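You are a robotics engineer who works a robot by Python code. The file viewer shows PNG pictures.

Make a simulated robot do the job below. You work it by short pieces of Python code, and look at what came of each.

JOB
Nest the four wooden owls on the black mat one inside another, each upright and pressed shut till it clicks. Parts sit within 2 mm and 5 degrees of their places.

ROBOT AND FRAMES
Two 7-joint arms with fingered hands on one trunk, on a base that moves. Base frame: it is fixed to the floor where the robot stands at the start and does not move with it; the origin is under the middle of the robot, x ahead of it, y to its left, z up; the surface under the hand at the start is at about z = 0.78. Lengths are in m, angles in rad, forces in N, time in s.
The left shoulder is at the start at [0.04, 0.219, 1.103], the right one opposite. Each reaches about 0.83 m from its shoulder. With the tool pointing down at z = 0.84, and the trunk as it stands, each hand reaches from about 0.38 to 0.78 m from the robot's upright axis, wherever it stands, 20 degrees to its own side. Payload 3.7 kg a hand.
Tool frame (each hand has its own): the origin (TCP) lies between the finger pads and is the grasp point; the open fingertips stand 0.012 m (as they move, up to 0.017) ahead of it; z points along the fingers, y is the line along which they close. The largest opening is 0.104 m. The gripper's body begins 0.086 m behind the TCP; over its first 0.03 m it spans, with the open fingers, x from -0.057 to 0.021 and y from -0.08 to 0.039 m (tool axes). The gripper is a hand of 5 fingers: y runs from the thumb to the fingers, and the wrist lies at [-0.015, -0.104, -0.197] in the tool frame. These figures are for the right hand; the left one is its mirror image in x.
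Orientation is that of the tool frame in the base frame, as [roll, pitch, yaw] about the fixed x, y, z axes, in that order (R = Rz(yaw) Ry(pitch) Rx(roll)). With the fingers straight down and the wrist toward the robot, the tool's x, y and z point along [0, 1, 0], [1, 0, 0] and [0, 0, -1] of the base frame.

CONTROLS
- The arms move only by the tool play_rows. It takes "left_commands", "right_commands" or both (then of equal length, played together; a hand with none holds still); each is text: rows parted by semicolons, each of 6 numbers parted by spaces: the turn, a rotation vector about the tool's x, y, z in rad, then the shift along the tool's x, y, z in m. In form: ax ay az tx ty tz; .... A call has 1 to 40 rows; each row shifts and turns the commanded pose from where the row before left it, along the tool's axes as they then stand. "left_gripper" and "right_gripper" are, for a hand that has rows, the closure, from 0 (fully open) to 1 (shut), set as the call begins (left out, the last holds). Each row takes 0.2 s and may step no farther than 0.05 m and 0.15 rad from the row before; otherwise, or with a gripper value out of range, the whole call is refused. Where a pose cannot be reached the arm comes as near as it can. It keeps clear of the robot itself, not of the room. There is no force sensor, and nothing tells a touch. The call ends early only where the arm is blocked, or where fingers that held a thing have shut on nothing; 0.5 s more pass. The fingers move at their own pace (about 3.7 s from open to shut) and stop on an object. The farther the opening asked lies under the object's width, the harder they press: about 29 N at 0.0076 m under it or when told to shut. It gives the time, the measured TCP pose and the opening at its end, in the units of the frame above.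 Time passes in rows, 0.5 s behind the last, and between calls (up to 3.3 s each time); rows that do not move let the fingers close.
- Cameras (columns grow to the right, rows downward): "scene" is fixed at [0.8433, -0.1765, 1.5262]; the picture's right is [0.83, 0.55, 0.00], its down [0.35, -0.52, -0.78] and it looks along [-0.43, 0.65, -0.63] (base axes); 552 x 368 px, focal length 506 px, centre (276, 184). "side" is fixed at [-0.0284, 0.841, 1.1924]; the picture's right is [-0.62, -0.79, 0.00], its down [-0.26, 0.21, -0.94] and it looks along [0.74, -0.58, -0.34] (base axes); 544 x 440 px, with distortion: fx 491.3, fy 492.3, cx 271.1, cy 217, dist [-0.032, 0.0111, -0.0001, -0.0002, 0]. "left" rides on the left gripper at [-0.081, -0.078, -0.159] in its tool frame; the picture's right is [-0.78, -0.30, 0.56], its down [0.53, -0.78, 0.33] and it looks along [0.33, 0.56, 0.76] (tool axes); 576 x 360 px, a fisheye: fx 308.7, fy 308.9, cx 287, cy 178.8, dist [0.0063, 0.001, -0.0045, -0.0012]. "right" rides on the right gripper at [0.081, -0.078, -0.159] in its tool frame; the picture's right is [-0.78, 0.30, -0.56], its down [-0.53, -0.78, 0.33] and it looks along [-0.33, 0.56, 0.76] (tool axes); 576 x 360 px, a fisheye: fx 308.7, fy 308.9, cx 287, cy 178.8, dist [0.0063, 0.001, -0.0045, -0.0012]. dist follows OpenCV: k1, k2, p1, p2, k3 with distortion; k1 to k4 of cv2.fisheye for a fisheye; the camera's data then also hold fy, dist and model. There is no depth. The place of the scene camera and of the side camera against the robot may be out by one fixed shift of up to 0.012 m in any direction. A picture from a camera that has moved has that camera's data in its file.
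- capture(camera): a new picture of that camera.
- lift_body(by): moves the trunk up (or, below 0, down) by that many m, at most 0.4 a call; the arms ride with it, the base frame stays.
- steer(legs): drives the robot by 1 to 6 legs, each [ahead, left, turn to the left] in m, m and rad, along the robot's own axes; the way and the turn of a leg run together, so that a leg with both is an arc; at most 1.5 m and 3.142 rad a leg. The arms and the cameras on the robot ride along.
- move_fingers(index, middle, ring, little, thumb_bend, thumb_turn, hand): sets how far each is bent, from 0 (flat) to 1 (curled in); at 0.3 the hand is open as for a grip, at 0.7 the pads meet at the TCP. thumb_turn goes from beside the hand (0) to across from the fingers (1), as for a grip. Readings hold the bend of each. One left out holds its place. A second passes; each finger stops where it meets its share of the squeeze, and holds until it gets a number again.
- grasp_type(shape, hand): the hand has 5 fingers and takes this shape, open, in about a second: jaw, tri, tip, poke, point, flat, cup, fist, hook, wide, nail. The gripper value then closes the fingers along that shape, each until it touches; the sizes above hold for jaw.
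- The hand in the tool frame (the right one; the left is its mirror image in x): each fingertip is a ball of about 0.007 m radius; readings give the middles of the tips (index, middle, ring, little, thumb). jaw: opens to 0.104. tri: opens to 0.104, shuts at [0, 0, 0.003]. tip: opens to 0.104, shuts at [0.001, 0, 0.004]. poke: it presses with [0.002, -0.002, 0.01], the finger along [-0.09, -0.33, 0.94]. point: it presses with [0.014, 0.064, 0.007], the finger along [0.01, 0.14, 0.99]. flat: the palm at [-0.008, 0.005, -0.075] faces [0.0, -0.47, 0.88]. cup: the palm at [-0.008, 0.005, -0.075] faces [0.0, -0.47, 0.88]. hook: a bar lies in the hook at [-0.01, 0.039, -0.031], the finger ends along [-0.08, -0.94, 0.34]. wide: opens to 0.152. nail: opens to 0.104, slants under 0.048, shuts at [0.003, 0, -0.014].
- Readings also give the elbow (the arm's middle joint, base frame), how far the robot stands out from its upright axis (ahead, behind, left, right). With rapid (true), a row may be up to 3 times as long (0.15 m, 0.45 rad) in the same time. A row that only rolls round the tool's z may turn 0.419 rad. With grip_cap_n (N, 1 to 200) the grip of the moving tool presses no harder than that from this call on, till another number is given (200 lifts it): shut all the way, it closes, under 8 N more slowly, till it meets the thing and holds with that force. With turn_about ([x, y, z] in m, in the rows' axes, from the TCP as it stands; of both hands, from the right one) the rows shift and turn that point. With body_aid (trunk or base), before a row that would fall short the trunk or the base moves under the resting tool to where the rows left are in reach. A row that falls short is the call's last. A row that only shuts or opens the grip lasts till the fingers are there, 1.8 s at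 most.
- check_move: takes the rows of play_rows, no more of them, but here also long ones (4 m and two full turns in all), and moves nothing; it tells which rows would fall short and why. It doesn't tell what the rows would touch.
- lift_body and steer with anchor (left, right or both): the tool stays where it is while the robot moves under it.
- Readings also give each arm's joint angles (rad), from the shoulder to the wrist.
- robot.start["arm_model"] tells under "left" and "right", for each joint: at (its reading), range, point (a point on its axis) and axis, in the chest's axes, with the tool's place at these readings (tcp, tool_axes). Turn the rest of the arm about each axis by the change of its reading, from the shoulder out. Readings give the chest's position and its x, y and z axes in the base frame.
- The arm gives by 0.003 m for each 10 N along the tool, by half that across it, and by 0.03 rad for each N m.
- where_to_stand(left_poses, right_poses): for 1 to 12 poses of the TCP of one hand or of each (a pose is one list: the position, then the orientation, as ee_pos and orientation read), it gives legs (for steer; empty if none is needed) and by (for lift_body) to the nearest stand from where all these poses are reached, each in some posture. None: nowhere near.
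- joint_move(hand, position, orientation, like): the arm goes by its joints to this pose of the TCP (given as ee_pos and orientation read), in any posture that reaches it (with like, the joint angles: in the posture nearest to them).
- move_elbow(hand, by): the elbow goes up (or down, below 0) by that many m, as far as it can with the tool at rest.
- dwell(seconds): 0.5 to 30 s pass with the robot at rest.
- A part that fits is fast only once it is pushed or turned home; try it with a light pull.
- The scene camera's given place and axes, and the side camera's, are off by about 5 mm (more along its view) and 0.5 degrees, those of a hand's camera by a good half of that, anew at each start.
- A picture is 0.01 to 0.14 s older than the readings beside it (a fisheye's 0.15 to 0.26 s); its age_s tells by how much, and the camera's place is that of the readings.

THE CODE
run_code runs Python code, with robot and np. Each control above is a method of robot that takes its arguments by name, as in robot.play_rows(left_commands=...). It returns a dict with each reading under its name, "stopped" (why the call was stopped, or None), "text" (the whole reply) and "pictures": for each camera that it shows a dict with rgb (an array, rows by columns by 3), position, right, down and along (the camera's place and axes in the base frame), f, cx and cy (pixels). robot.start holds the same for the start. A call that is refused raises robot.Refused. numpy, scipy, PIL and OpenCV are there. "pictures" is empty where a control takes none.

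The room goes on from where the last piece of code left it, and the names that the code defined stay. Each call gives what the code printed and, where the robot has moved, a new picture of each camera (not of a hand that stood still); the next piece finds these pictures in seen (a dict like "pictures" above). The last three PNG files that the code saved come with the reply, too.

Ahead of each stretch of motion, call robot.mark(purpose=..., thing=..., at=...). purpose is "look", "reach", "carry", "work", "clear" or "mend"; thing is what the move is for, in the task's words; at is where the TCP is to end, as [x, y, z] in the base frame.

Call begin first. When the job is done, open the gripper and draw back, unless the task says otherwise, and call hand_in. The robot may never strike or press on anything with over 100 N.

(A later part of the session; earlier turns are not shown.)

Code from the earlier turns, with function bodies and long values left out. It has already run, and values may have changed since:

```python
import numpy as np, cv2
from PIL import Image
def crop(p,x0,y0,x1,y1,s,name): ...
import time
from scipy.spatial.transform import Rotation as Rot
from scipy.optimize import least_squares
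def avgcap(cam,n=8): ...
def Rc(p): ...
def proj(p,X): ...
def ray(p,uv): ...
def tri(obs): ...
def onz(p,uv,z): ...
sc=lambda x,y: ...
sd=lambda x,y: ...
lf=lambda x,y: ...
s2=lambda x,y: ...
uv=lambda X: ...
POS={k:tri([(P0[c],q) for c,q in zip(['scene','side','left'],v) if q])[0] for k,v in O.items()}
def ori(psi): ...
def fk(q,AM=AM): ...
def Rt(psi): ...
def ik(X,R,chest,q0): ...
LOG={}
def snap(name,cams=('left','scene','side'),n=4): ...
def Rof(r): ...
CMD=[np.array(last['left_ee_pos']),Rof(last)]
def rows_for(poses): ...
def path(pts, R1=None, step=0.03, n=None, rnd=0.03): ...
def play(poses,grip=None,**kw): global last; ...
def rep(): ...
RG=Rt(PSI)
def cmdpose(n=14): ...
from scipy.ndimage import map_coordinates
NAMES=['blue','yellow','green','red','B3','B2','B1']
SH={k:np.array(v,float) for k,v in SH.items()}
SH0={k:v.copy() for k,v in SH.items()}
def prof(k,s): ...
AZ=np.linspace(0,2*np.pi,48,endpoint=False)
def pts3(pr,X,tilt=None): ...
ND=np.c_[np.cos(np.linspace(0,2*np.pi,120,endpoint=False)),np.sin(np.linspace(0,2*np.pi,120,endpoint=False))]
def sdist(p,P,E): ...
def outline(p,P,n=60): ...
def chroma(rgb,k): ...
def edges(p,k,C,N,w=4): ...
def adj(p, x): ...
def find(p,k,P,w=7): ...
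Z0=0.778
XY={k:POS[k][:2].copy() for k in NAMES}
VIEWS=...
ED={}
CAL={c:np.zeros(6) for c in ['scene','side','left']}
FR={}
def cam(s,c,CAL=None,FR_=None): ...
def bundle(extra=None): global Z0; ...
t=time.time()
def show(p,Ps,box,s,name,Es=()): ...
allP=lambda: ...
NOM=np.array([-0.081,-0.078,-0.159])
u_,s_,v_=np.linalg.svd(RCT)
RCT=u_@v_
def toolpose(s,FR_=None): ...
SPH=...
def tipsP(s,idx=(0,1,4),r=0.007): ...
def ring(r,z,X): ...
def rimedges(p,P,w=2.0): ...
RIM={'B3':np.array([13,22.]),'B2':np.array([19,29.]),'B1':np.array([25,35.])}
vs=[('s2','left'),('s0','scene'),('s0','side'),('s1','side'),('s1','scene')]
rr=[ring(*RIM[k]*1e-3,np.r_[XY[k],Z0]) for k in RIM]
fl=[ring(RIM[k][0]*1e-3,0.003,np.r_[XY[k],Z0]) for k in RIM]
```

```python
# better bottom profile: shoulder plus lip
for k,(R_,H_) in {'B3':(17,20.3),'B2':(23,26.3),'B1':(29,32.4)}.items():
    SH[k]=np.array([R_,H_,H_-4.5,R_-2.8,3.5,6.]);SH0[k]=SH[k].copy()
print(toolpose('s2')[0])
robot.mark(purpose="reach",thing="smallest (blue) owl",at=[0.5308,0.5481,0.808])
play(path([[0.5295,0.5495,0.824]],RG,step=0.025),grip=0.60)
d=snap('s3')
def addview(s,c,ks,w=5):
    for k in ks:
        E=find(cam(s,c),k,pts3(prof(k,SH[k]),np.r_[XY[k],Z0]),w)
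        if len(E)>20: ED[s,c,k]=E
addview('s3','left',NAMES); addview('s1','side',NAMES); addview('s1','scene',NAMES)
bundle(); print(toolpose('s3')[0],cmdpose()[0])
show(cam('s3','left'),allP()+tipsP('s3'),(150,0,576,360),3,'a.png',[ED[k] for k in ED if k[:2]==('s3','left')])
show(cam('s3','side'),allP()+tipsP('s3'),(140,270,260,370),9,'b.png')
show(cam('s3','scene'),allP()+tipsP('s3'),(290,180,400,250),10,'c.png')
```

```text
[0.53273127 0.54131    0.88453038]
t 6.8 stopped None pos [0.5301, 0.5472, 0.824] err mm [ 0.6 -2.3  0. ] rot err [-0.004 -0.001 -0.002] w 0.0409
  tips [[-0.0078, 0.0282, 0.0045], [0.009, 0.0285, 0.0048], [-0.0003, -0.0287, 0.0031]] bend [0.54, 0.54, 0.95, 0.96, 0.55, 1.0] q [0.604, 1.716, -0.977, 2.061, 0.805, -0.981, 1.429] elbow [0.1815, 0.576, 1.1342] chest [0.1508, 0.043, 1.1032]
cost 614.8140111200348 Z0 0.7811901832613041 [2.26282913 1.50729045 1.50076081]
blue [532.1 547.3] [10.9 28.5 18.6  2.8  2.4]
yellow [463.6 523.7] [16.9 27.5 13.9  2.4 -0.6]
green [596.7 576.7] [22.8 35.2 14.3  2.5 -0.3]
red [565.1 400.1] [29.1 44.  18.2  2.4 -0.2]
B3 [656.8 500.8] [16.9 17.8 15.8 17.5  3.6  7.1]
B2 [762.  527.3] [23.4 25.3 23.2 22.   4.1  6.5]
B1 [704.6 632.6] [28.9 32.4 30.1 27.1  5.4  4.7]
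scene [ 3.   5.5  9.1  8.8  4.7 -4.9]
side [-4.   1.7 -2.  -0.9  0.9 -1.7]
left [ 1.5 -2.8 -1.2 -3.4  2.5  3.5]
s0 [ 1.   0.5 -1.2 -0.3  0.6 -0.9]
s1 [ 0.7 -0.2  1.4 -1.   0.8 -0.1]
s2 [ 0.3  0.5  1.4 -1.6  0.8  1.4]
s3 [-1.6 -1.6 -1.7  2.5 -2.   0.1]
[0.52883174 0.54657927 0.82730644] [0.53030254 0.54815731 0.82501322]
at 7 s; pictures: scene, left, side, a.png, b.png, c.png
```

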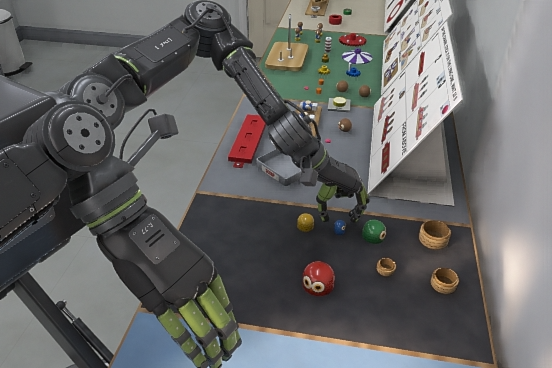

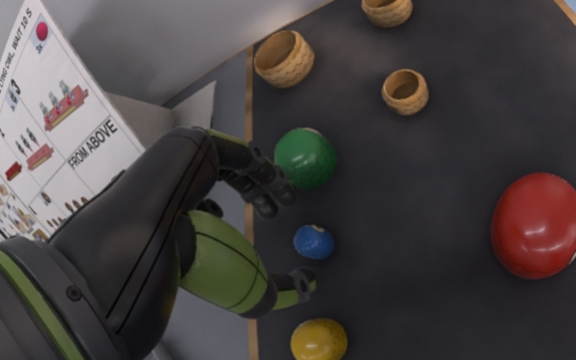

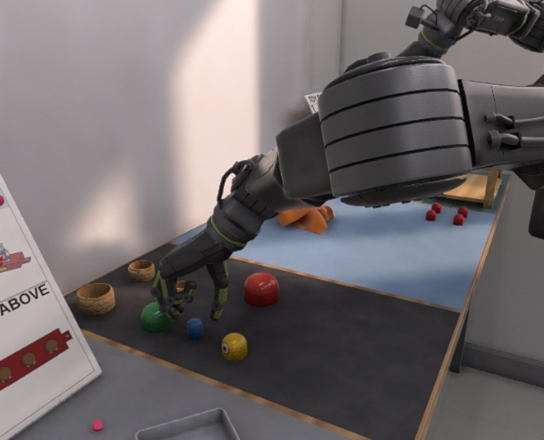

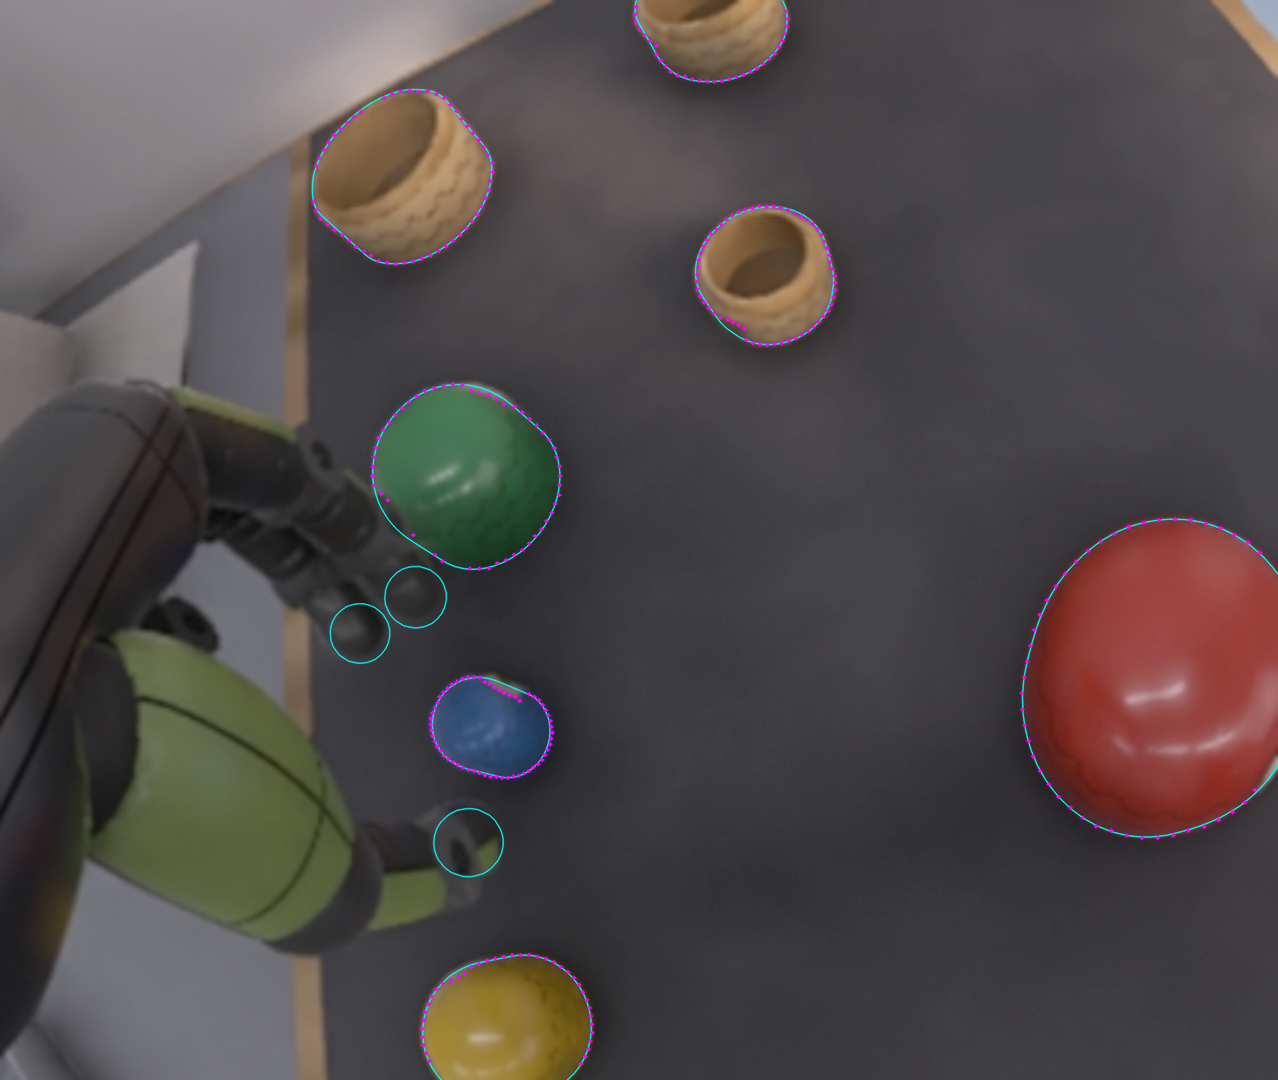

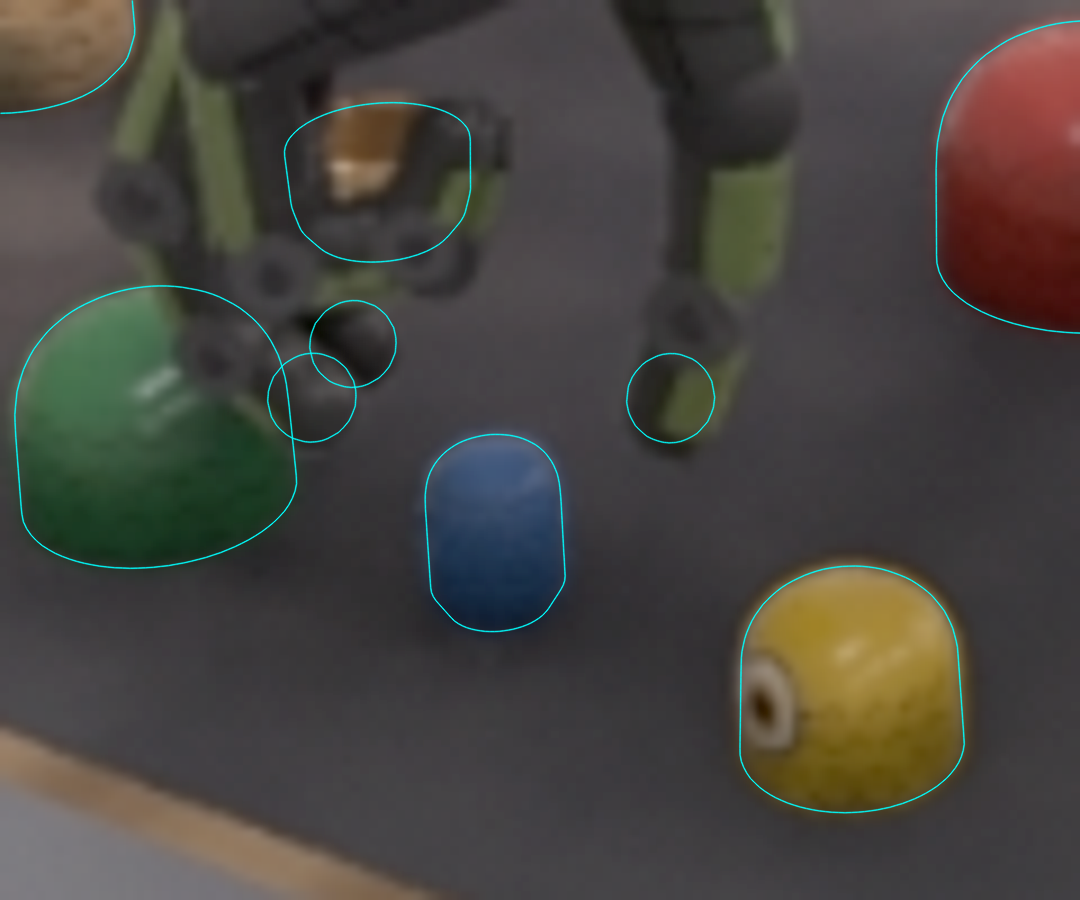

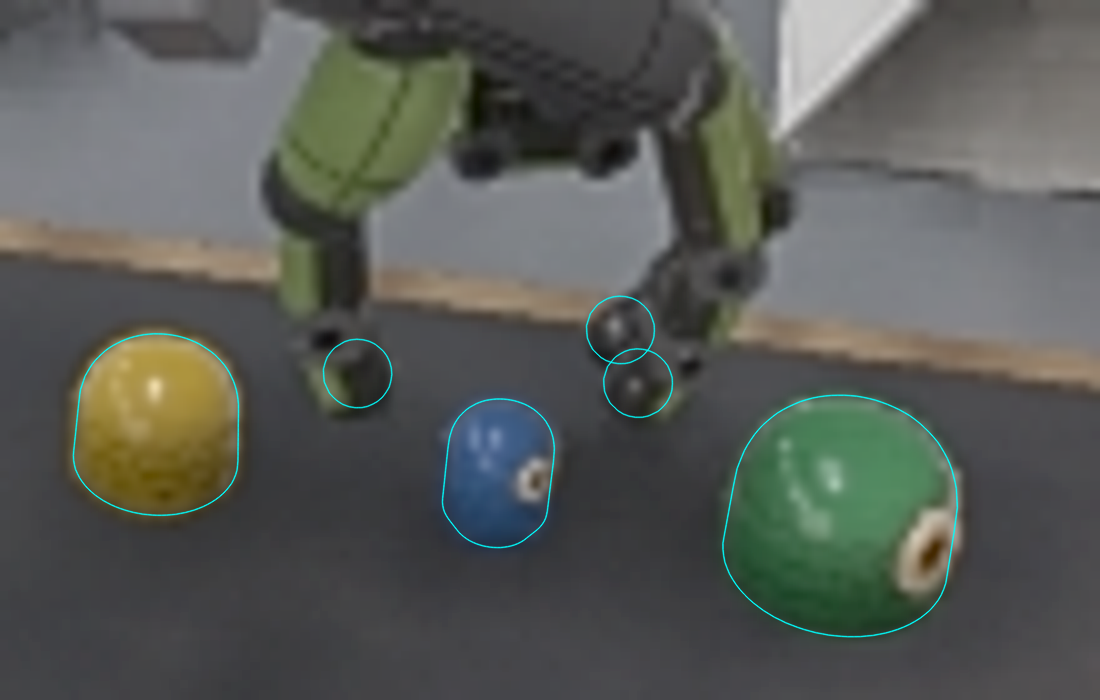

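```python
for k in LOG:
    p=LOG[k]['left'];r=LOG[k]['r'];print(k,(Rof(r).T@(p['position']-r['left_ee_pos'])*1e3).round(1),(Rot.from_matrix(Rc(p).T@RCT@Rof(r).T).as_rotvec()*1e3).round(1))
def adj(p,x):
    R=Rc(p); q=dict(p); q['position']=p['position']+R.T@(x[:3]*1e-3); R2=Rot.from_rotvec(x[3:6]*1e-3).as_matrix().T@R
    q['right'],q['down'],q['along']=R2
    if len(x)>6:
        q['f']=p['f']*(1+x[6]*1e-3); q['fy']=p.get('fy',p['f'])*(1+x[6]*1e-3); q['cx']=p['cx']+x[7]; q['cy']=p['cy']+x[8]
    return q
def toolpose(s,FR_=None):
    FR_=FR if FR_ is None else FR_; x=FR_.get(s,np.zeros(6))*1e-3; r=LOG[s]['r']
    return np.array(r['left_ee_pos'])+x[:3],Rot.from_rotvec(x[3:]).as_matrix()@Rof(r)
def cam(s,c,ca=None,FR_=None):
    ca=ca or CAL; p=LOG[s][c]
    if c=='left':
        t,R=toolpose(s,FR_); p=dict(p); p['position']=t+R@NOM; p['right'],p['down'],p['along']=RCT@R.T
    return adj(p,ca[c])
CAL={c:np.r_[CAL[c][:6],0,0,0] for c in CAL}; FR={}
def frprior(s,fr):
    t,R=toolpose(s,fr); p=LOG[s]['left']
    return np.r_[fr[s]/[.8,.8,.8,1.5,1.5,1.5],(t+R@NOM-p['position'])*1e3/1.5]
def bundle(fs_sig=5,quiet=False):
    global Z0
    fs=sorted({s for s,c,k in ED if c=='left'})
    for s in fs: FR.setdefault(s,np.zeros(6))
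    x0=np.r_[Z0*1e3,np.concatenate([np.r_[XY[k]*1e3,SH[k]] for k in NAMES]),np.concatenate([CAL[c] for c in CAL]),np.concatenate([FR[s] for s in fs])]
    def un(x):
        i=1;xy={};sh={};ca={};fr={}
        for k in NAMES: n=len(SH[k]);xy[k]=x[i:i+2]*1e-3;sh[k]=x[i+2:i+2+n];i+=2+n
        for c in CAL: ca[c]=x[i:i+9];i+=9
        for s in fs: fr[s]=x[i:i+6];i+=6
        return x[0]*1e-3,xy,sh,ca,fr
    cache={}
    def f(x):
        z,xy,sh,ca,fr=un(x); out=[]
        for (s,c,k),E in ED.items():
            key=(s,c,k,z,xy[k].tobytes(),sh[k].tobytes(),ca[c].tobytes(),fr[s].tobytes() if c=='left' else 0)
            if key not in cache: cache[key]=sdist(cam(s,c,ca,fr),pts3(prof(k,sh[k]),np.r_[xy[k],z]),E)/0.5
            e=cache[key]; out.append(0.5*np.sign(e)*np.sqrt(np.log1p(e*e)))
        for k in NAMES: out.append((sh[k]-SH0[k])/(np.array([1,.3,1,.3,1.5,2]) if k[0]=='B' else np.array([3,5,5,.5,1.5])))
        out+= [ca['scene']/[7,7,9,7,7,7,fs_sig,1,1],ca['side']/[7,7,9,7,7,7,fs_sig,1,1],ca['left']/[2,2,4,4,4,4,fs_sig,1,1]]+[frprior(s,fr) for s in fs]+[[(z-0.78)/0.005]]
        return np.concatenate(out)
    r=least_squares(f,x0,max_nfev=60,jac=lambda x:np.stack([(f(x+0.02*e)-f(x-0.02*e))/0.04 for e in np.eye(len(x))],1))
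    Z0,xy,sh,ca,fr=un(r.x); XY.update(xy);SH.update(sh);CAL.update(ca);FR.update(fr)
    sg=np.sqrt(np.diag(np.linalg.inv(r.jac.T@r.jac)))
    print('cost',r.cost,r.nfev,'Z0',Z0,sg[:3])
    if quiet: return
    for k in NAMES: print(k,(XY[k]*1e3).round(1),SH[k].round(1))
    for c in CAL: print(c,CAL[c].round(1))
    for s in fs: print(s,FR[s].round(1))
for sg in (0.5,10):
    bundle(sg); t,R=toolpose('s3'); print('blue - tcp',(np.r_[XY['blue'],Z0]-t)*1e3)
```

```text
s0 [ -80.5  -78.5 -156.5] [ 0.1 -0.6 -1.5]
s1 [ -82.1  -78.1 -158.4] [ 0.1 -0.6  1.4]
s2 [ -81.5  -78.7 -158. ] [-0.9  0.8  0.1]
s3 [ -81.1  -80.3 -159.1] [1.1 1.7 2.9]
cost 182.63907931245953 22 Z0 0.7799155425594927 [2.4031727 1.3039701 1.4204671]
blue [532.9 547.8] [11.  28.8 18.7  2.6  2.2]
yellow [464.1 524.2] [17.  27.9 14.1  2.3 -0.6]
green [597.7 577.4] [22.8 35.5 15.7  2.3 -0.6]
red [565.8 400.2] [29.2 44.5 18.4  2.3 -0.3]
B3 [658.6 501.5] [17.5 20.4 16.5 14.4  3.4  6.7]
B2 [764.3 527.8] [23.6 26.3 22.5 20.3  3.1  6.4]
B1 [706.6 633.7] [29.2 32.4 28.7 26.2  4.1  4. ]
scene [ 5.   1.8  3.7  4.6  3.1 -1.2  0.  -0.1  0.2]
side [-4.3  1.7 -4.3 -1.2  0.4 -2.9 -0.   0.  -0.1]
left [ 1.1 -2.4 -0.7 -2.5  3.4  2.7  0.  -0.9 -0.2]
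s0 [-0.9 -0.2 -0.8 -0.2  0.5 -0.1]
s1 [ 0.6 -0.5 -0.5 -0.2 -0.4  0.3]
s2 [ 0.  -0.2 -2.4 -0.7  2.  -1. ]
s3 [-0.3  0.1  2.8  1.4 -1.4  0.5]
blue - tcp [  3.10479531   0.56025813 -46.89789742]
cost 182.1013660592263 17 Z0 0.7800370655920744 [2.4197342  1.35369785 1.46392356]
blue [533.  547.7] [11.  28.7 18.7  2.6  2.2]
yellow [464.4 524.1] [17.  27.8 14.   2.3 -0.6]
green [597.8 577.2] [22.7 35.5 15.7  2.3 -0.6]
red [565.9 400.4] [29.1 44.3 18.5  2.4 -0.3]
B3 [658.5 501.5] [17.5 20.4 16.5 14.4  3.4  6.8]
B2 [764.  527.9] [23.5 26.3 22.5 20.2  3.1  6.4]
B1 [706.3 633.5] [29.1 32.4 28.7 26.2  4.1  4.1]
scene [ 4.7  1.7  1.8  4.3  3.6 -1.8  4.2 -0.1  0.2]
side [-4.6  2.1 -0.8 -0.9  0.6 -3.1 -3.   0.  -0. ]
left [ 1.3 -2.4 -1.3 -2.4  3.1  2.3  3.3 -0.9 -0.2]
s0 [-0.8 -0.2 -0.8 -0.2  0.4 -0.1]
s1 [ 0.4 -0.4 -0.5 -0.1 -0.3  0.5]
s2 [ 0.1 -0.2 -2.4 -0.7  1.9 -1. ]
s3 [-0.3  0.1  2.8  1.4 -1.5  0.5]
blue - tcp [  3.18566094   0.38975514 -46.74197112]
at 7 s; pictures: none, as the robot has not moved
```

```python
old=LOG['s3']
r=robot.capture(camera='left'); print({k:v for k,v in r.items() if k!='pictures'})
d=snap('s3'); print(d['left']['position']-old['left']['position'],np.abs(d['left']['rgb'].astype(float)-old['left']['rgb']).mean())
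addview('s3','left',NAMES); bundle(2); t,R=toolpose('s3'); print('blue - tcp',(np.r_[XY['blue'],Z0]-t)*1e3)
show(cam('s3','left'),allP()+tipsP('s3'),(230,150,350,320),6,'a.png')
show(cam('s3','side'),allP()+tipsP('s3'),(140,270,260,370),9,'b.png')
show(cam('s3','scene'),allP()+tipsP('s3'),(290,180,400,250),10,'c.png')
```

```text
{'stopped': None, 'text': 'taken', 'taken': ''}
[0. 0. 0.] 2.9880465534979423
cost 183.32007006569324 18 Z0 0.7799756275369177 [2.40579251 1.31119482 1.42782912]
blue [532.9 547.8] [11.  28.7 18.7  2.6  2.2]
yellow [464.2 524.2] [17.  27.8 14.   2.3 -0.6]
green [597.7 577.3] [22.7 35.5 15.6  2.3 -0.7]
red [565.8 400.2] [29.2 44.4 18.5  2.4 -0.3]
B3 [658.5 501.5] [17.5 20.4 16.5 14.4  3.4  6.7]
B2 [764.2 527.8] [23.5 26.3 22.5 20.2  3.1  6.4]
B1 [706.5 633.7] [29.2 32.4 28.7 26.2  4.1  4. ]
scene [ 5.   1.7  3.8  4.5  3.1 -1.3  0.3 -0.1  0.2]
side [-4.4  1.7 -4.  -1.2  0.5 -3.  -0.3  0.  -0. ]
left [ 1.1 -2.4 -0.8 -2.5  3.3  2.7  0.5 -0.9 -0.2]
s0 [-0.9 -0.2 -0.8 -0.2  0.5 -0.1]
s1 [ 0.5 -0.5 -0.5 -0.2 -0.4  0.4]
s2 [ 0.1 -0.2 -2.4 -0.7  2.  -1. ]
s3 [-0.3  0.1  2.8  1.5 -1.5  0.5]
blue - tcp [  3.1181421    0.52716364 -46.82160889]
at 7 s; pictures: a.png, b.png, c.png
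```

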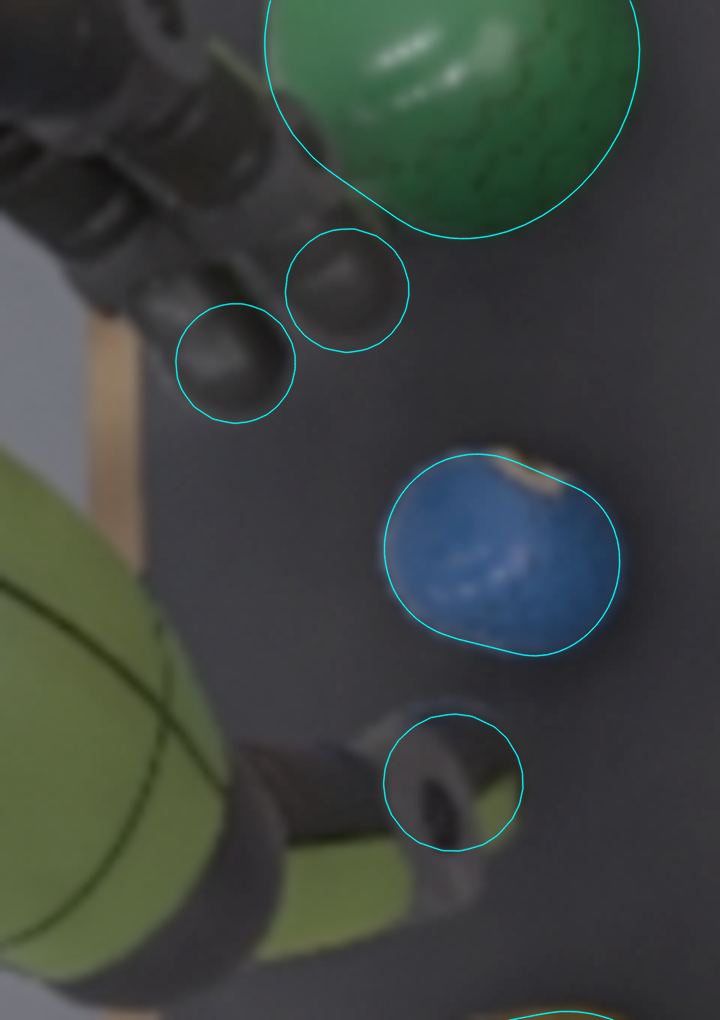

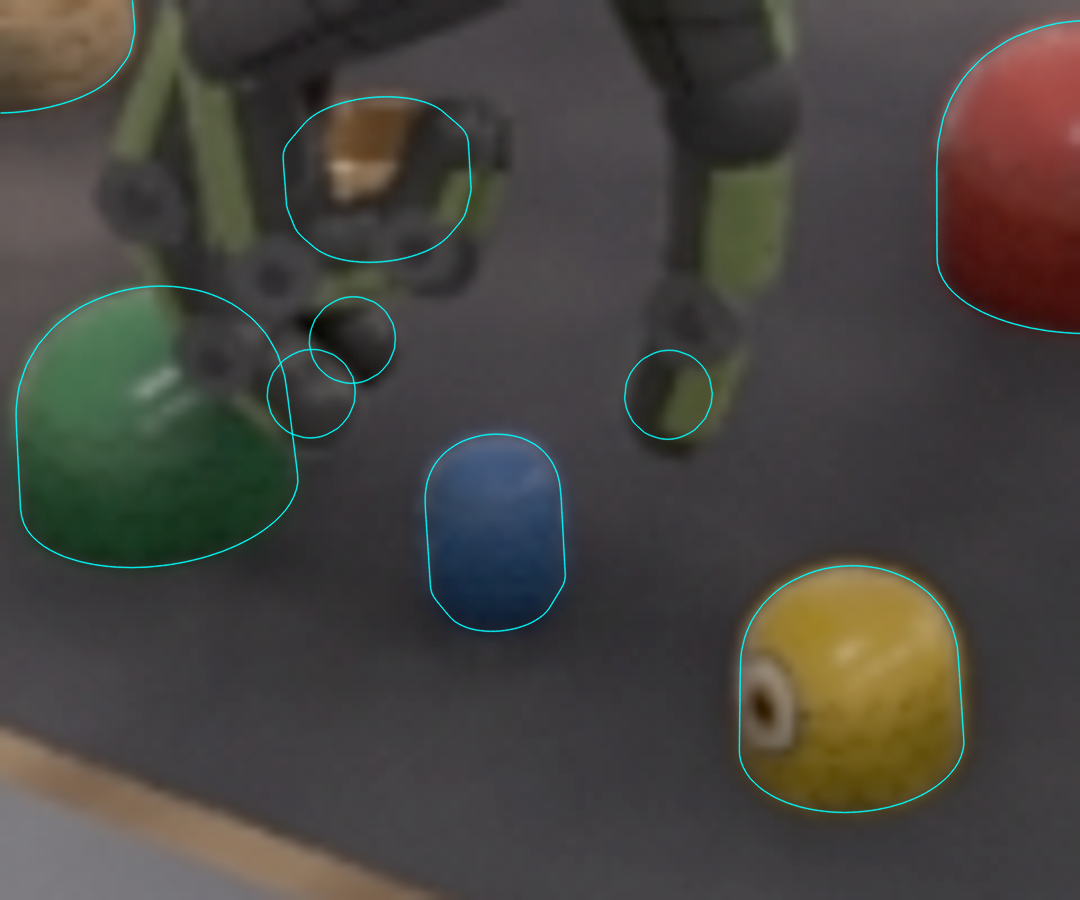

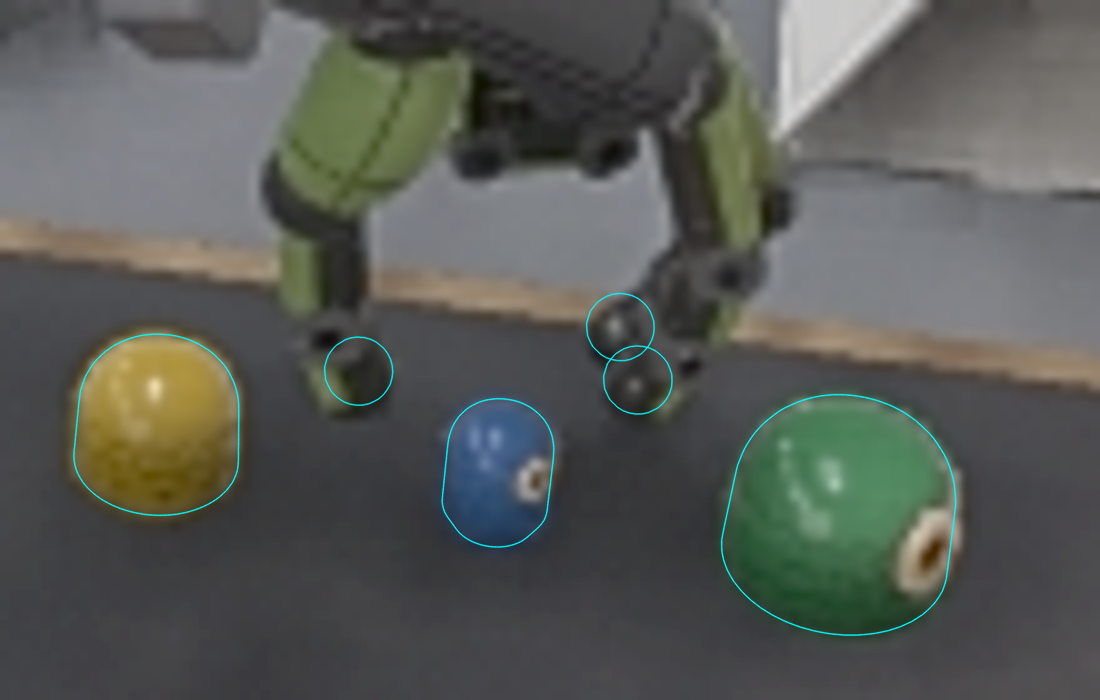

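```python
def multi(items,name):
    ims=[]
    for p,Ps,box,s in items:
        show(p,Ps,box,s,'/tmp/t.png'); ims.append(np.array(Image.open('/tmp/t.png')))
    h=max(i.shape[0] for i in ims); Image.fromarray(np.hstack([np.pad(i,((0,h-i.shape[0]),(0,0),(0,0))) for i in ims])).save(name)
multi([(cam('s2','side'),tipsP('s2'),(145,215,245,295),8),(cam('s3','side'),tipsP('s3'),(145,255,245,335),8)],'a.png')
multi([(cam('s2','scene'),tipsP('s2'),(310,160,380,210),11),(cam('s3','scene'),tipsP('s3'),(310,180,380,230),11)],'b.png')
for key,E in ED.items():
    s,c,k=key
    if c=='left': e=sdist(cam(s,c),pts3(prof(k,SH[k]),np.r_[XY[k],Z0]),E); print(key,np.median(e).round(2),np.median(np.abs(e)).round(2))
```

```text
('s0', 'left', 'blue') -0.35 0.35
('s0', 'left', 'yellow') -0.08 0.11
('s0', 'left', 'red') -0.19 0.21
('s0', 'left', 'B2') -0.05 0.38
('s1', 'left', 'blue') -0.18 0.18
('s1', 'left', 'yellow') -0.11 0.17
('s1', 'left', 'red') -0.02 0.17
('s1', 'left', 'green') -0.13 0.18
('s1', 'left', 'B3') -0.16 0.34
('s1', 'left', 'B1') -0.02 0.16
('s2', 'left', 'blue') 0.11 0.22
('s2', 'left', 'yellow') -0.01 0.12
('s2', 'left', 'green') 0.03 0.22
('s2', 'left', 'red') -0.09 0.27
('s2', 'left', 'B3') 0.11 0.18
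('s2', 'left', 'B2') 0.14 0.22
('s2', 'left', 'B1') 0.06 0.19
('s3', 'left', 'blue') 0.17 0.34
('s3', 'left', 'yellow') 0.17 0.26
('s3', 'left', 'green') -0.16 0.23
('s3', 'left', 'red') 0.12 0.17
('s3', 'left', 'B3') -0.03 0.32
('s3', 'left', 'B2') -0.09 0.2
('s3', 'left', 'B1') -0.03 0.27
at 7 s; pictures: a.png, t.png, b.png
```

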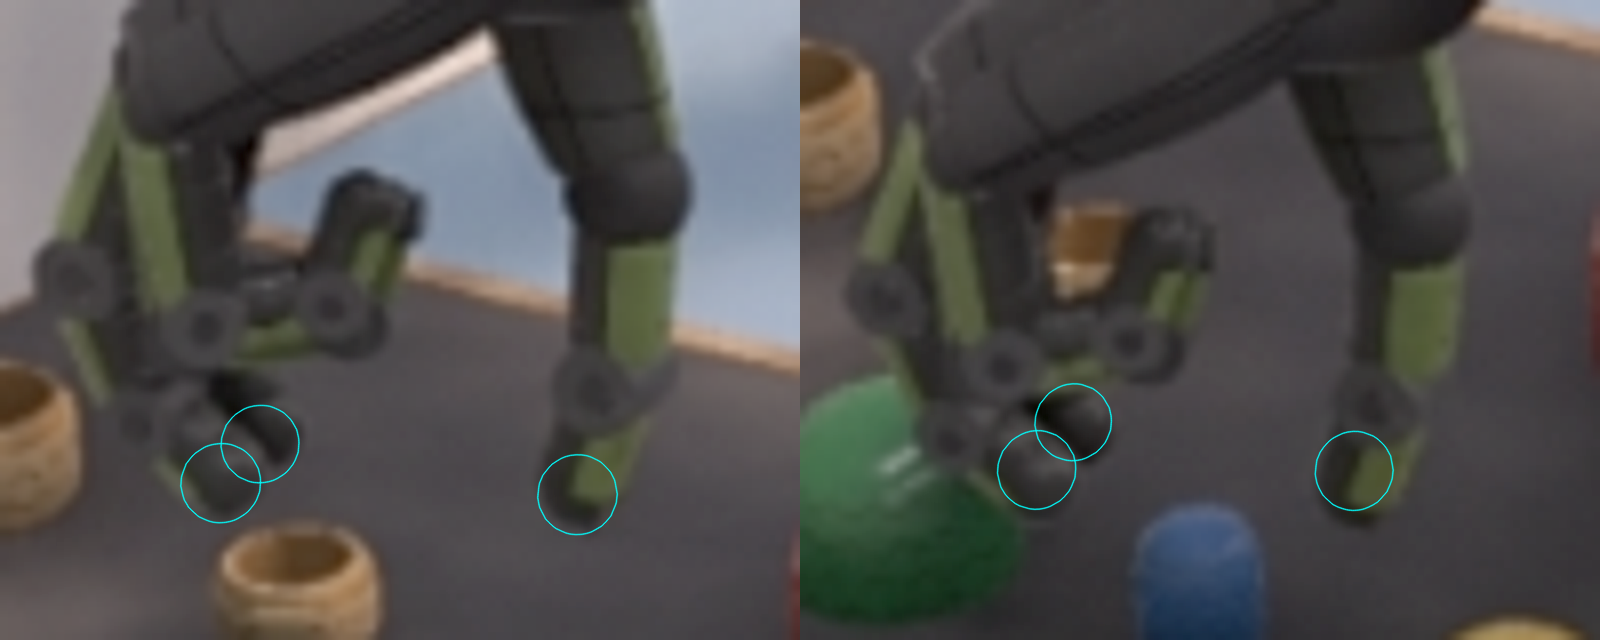

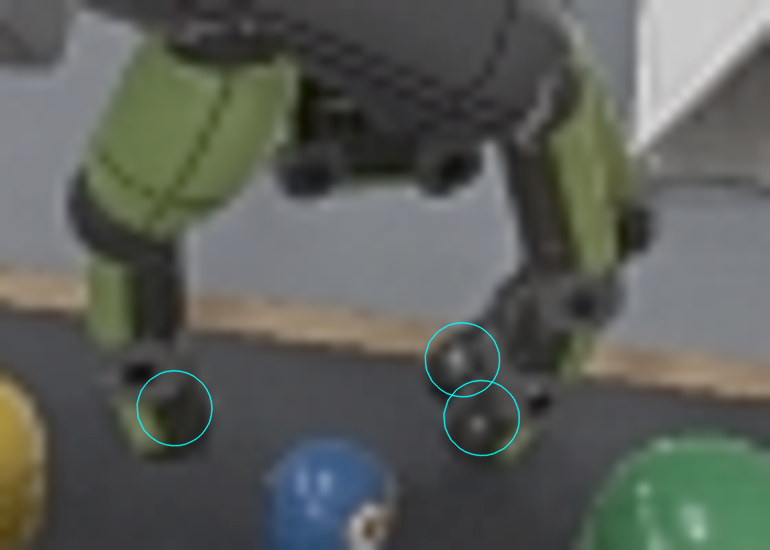

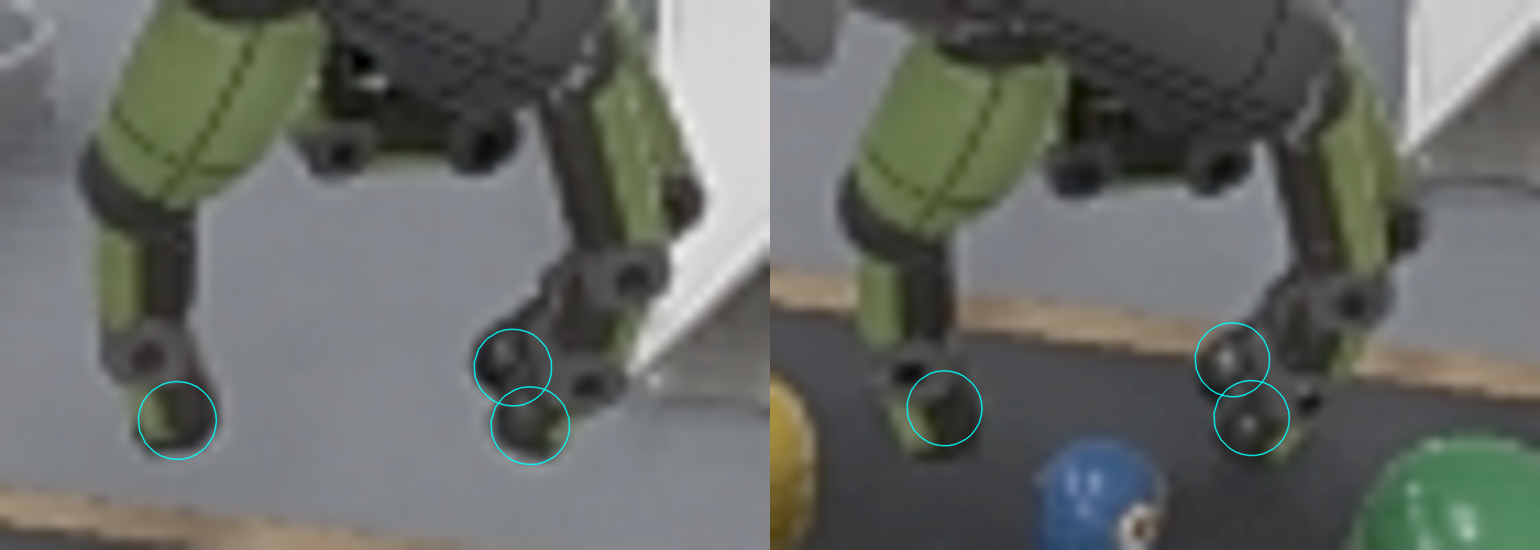

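```python
last=robot.dwell(seconds=0.5); rep()
d=snap('s3'); FR['s3']=np.zeros(6)
addview('s3','left',NAMES); bundle(2); t,R=toolpose('s3'); print('blue - tcp',(np.r_[XY['blue'],Z0]-t)*1e3)
def multi(items,name):
    ims=[]
    for it in items:
        show(*it[:4],'/tmp/t.bmp',*it[4:]); ims.append(np.array(Image.open('/tmp/t.bmp')))
    h=max(i.shape[0] for i in ims); Image.fromarray(np.hstack([np.pad(i,((0,h-i.shape[0]),(0,0),(0,0))) for i in ims])).save(name)
multi([(cam('s3','left'),allP()+tipsP('s3'),(230,150,350,320),4),(cam('s3','side'),allP()+tipsP('s3'),(160,280,240,350),8),(cam('s3','scene'),allP()+tipsP('s3'),(312,190,372,240),10)],'a.png')
```

```text
t 7.3 stopped None pos [0.5299, 0.5472, 0.8242] err mm [ 0.4 -2.3  0.2] rot err [-0.002 -0.002 -0.002] w 0.0409
  tips [[-0.0078, 0.0282, 0.0045], [0.009, 0.0285, 0.0048], [-0.0003, -0.0287, 0.0031]] bend [0.54, 0.54, 0.95, 0.96, 0.55, 1.0] q [0.604, 1.716, -0.977, 2.061, 0.805, -0.981, 1.429] elbow [0.1815, 0.576, 1.1342] chest [0.1507, 0.0429, 1.1032]
cost 164.44770769931134 24 Z0 0.782434781937825 [2.40149672 1.30660482 1.42552599]
blue [531.9 549.1] [10.9 28.7 18.5  2.5  2.2]
yellow [463.6 525.6] [16.9 27.7 14.   2.3 -0.6]
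green [596.3 578.5] [22.6 35.2 15.7  2.3 -0.6]
red [564.6 402.5] [29.  44.3 17.6  2.3 -0.2]
B3 [656.7 503.1] [17.4 20.4 16.4 14.4  3.4  6.7]
B2 [761.6 529.3] [23.4 26.3 22.4 20.2  3.3  6.4]
B1 [704.4 634.4] [29.  32.4 28.8 26.2  4.3  4.2]
scene [ 4.8  0.4 10.4  5.4  3.8 -2.4  0.6 -0.2  0.2]
side [-5.3  1.1 -1.7 -1.1  0.2 -2.5 -0.2 -0.  -0.1]
left [ 0.7 -1.6  0.9 -3.3  2.   3.9  0.3 -0.6 -0.4]
s0 [-0.5 -0.1 -0.6 -0.1 -0.1 -0.1]
s1 [ 0.4 -0.4 -0.4 -0.1 -0.3  0.5]
s2 [ 0.1 -0.1 -0.7 -0.1  0.7 -0.9]
s3 [-0.5 -0.1  0.9  0.5  0.3  0.2]
blue - tcp [  2.51353988   2.04125483 -42.63597315]
at 7 s; pictures: scene, side, a.png
```

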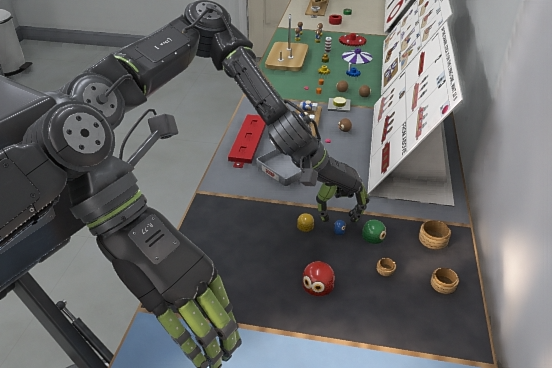

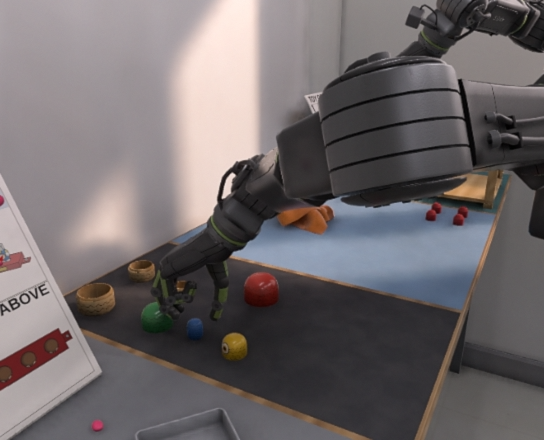

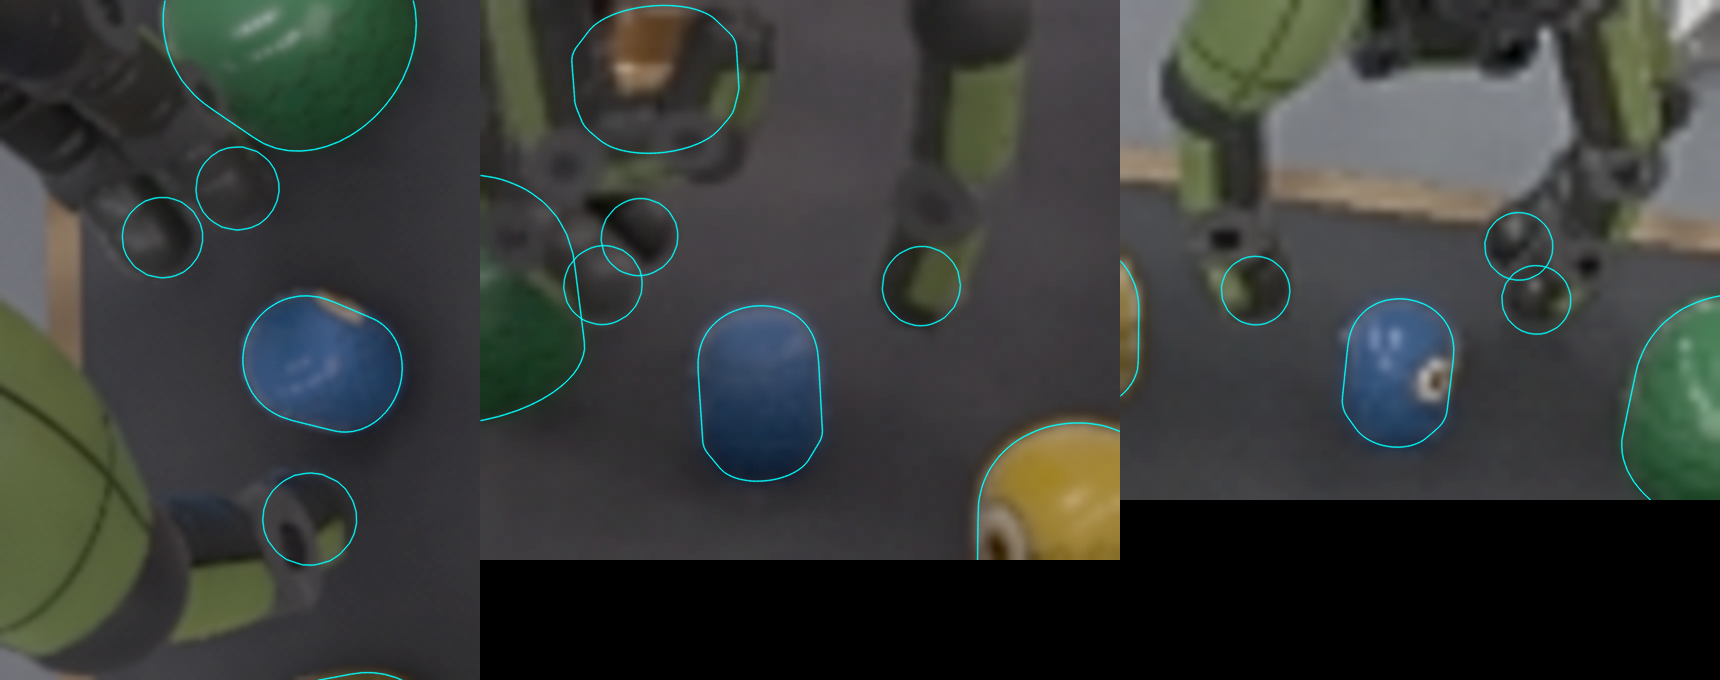

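```python
hold=lambda n=1:[(CMD[0].copy(),CMD[1].copy())]*n
def settle(ps): return ps+[ps[-1]]
play(path([CMD[0]+[0.0025,0.0020,-0.0176]],RG,n=3))
play(hold(),grip=1.0,grip_cap_n=8)
d=snap('s4')
def fitframe(s,ks,w=5):
    for k in list(ED):
        if k[:2]==(s,'left'): del ED[k]
    FR[s]=np.zeros(6); addview(s,'left',ks,w)
    def f(x):
        fr={s:x}; out=[frprior(s,fr)]
        for (s_,c,k),E in ED.items():
            if s_==s and c=='left':
                e=sdist(cam(s,c,None,fr),pts3(prof(k,SH[k]),np.r_[XY[k],Z0]),E)/.5; out.append(.5*np.sign(e)*np.sqrt(np.log1p(e*e)))
        return np.concatenate(out)
    FR[s]=least_squares(f,np.zeros(6),jac=lambda x:np.stack([(f(x+0.02*e)-f(x-0.02*e))/0.04 for e in np.eye(6)],1)).x
    print('frame',FR[s].round(1),'tcp',(toolpose(s)[0]*1e3).round(1),'tcp-cmd',((toolpose(s)[0]-LOG[s]['cmd'][0])*1e3).round(1))
def view(s,Ps,X=None,half=0.045,name='a.png',Es={}):
    X=toolpose(s)[0]-[0,0,0.015] if X is None else X; it=[]
    for c in ['left','side','scene']:
        p=cam(s,c); q=proj(p,X)[0]; h=int(half*p['f']/np.linalg.norm(X-p['position'])); x,y=int(q[0]),int(q[1])
        it.append((p,Ps,(x-h,y-h,x+h,y+h),max(1,int(round(300/h))),Es.get(c,())))
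    multi(it,name)
fitframe('s4',['yellow','red','B3','B1','green'])
view('s4',allP()+tipsP('s4'))
```

```text
t 8.3 stopped None pos [0.5329, 0.5514, 0.8055] err mm [ 0.9 -0.1 -0.9] rot err [-0.002 -0.002 -0.002] w 0.0409
  tips [[-0.0078, 0.0282, 0.0045], [0.009, 0.0285, 0.0048], [-0.0003, -0.0287, 0.0031]] bend [0.54, 0.54, 0.95, 0.96, 0.55, 1.0] q [0.583, 1.686, -1.0, 2.028, 0.759, -0.955, 1.452] elbow [0.1888, 0.5782, 1.1248] chest [0.1508, 0.0429, 1.1032]
t 10.2 stopped None pos [0.5327, 0.5514, 0.8058] err mm [ 0.7 -0.1 -0.6] rot err [-0.002 -0.002 -0.002] w 0.0121
  tips [[-0.0087, 0.0146, 0.0046], [0.0094, 0.0112, 0.0045], [0.001, -0.0154, 0.0028]] bend [0.64, 0.67, 0.98, 0.99, 0.64, 1.0] q [0.583, 1.686, -1.0, 2.028, 0.759, -0.955, 1.452] elbow [0.1888, 0.5782, 1.1248] chest [0.1507, 0.0428, 1.1032]
frame [-1.  -0.8  1.8  0.5 -0.   0.1] tcp [531.7 550.6 807.6] tcp-cmd [-0.3 -0.9  1.2]
at 10 s; pictures: scene, left, side, a.png
```

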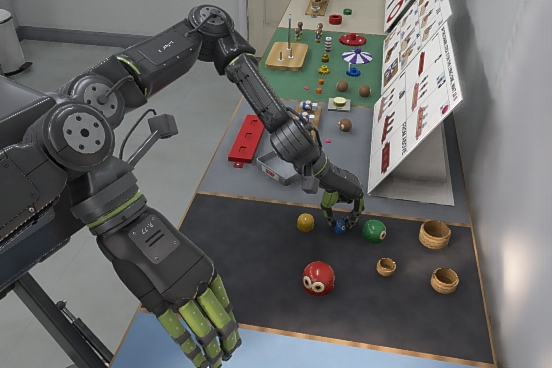

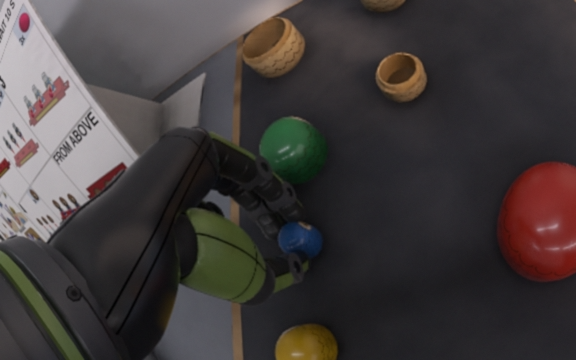

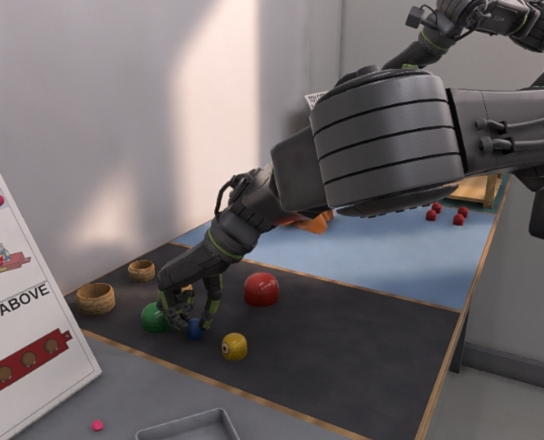

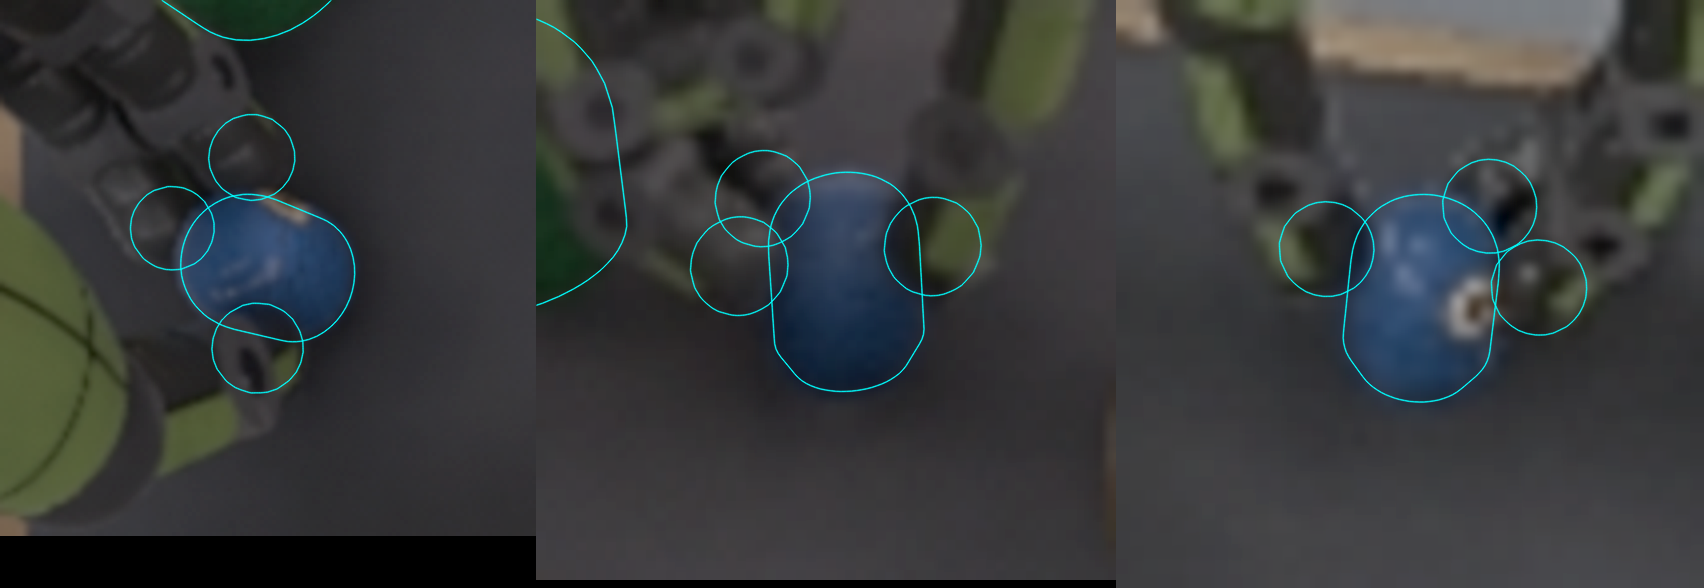

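```python
def fingermask(s,c,E,m=1.5):
    # drop edge points that lie on a fingertip's picture
    keep=np.ones(len(E),bool)
    for P in tipsP(s): keep&=sdist(cam(s,c),P,E)>m
    return E[keep]
def fitobj(s,parts,X0,cams=('left','side','scene'),tilt0=(0,0),tsig=0.2,w=5,filt=None,mask=True):
    # parts: [(name, height of its base over X)]
    x=np.r_[np.array(X0)*1e3,np.array(tilt0)*100]
    def PP(x,only=None): return np.vstack([pts3(prof(k,SH[k])+[0,dz],x[:3]*1e-3,x[3:]/100) for k,dz in parts if only in (None,k)])
    for it,ww in enumerate((w,3,3)):
        Es={}
        for c in cams:
            p=cam(s,c); L=[]
            for k,dz in parts:
                C,N=outline(p,PP(x),80); own=sdist(p,PP(x,k),C)<0.3
                E=edges(p,k,C[own],N[own],ww if c=='left' else min(ww,4))
                if len(E) and mask: E=fingermask(s,c,E)
                if len(E) and filt: E=filt(c,E)
                L.append(E)
            Es[c]=np.vstack(L)
        def f(x):
            e=np.concatenate([sdist(cam(s,c),PP(x),Es[c]) for c in cams if len(Es[c])])/.4
            return np.r_[.5*np.sign(e)*np.sqrt(np.log1p(e*e)),x[3:]/100/tsig,(x[:3]-np.array(X0)*1e3)/5]
        r=least_squares(f,x,jac=lambda x:np.stack([(f(x+0.02*e)-f(x-0.02*e))/0.04 for e in np.eye(5)],1)); x=r.x
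    sg=np.sqrt(np.diag(np.linalg.inv(r.jac.T@r.jac)))
    print([k for k,_ in parts],'base',x[:3].round(1),'over mat',round(x[2]-Z0*1e3,1),'tilt deg',np.rad2deg(x[3:]/100).round(1),'sig',sg[:3].round(2),np.rad2deg(sg[3:]/100).round(1),{c:len(E) for c,E in Es.items()},'cost',round(r.cost,1))
    return x[:3]*1e-3,x[3:]/100,PP(x),{c:[E] for c,E in Es.items()}
X,tl,P,Es=fitobj('s4',[('blue',0)],np.r_[XY['blue'],Z0])
view('s4',[P],half=0.03,Es=Es)
view('s4',[],half=0.03,name='b.png')
```

```text
['blue'] base [532.3 549.4 782.6] over mat 0.1 tilt deg [-1.  -0.5] sig [0.32 0.35 0.27] [2.  1.4] {'left': 44, 'side': 43, 'scene': 47} cost 14.9
at 10 s; pictures: a.png, b.png
```

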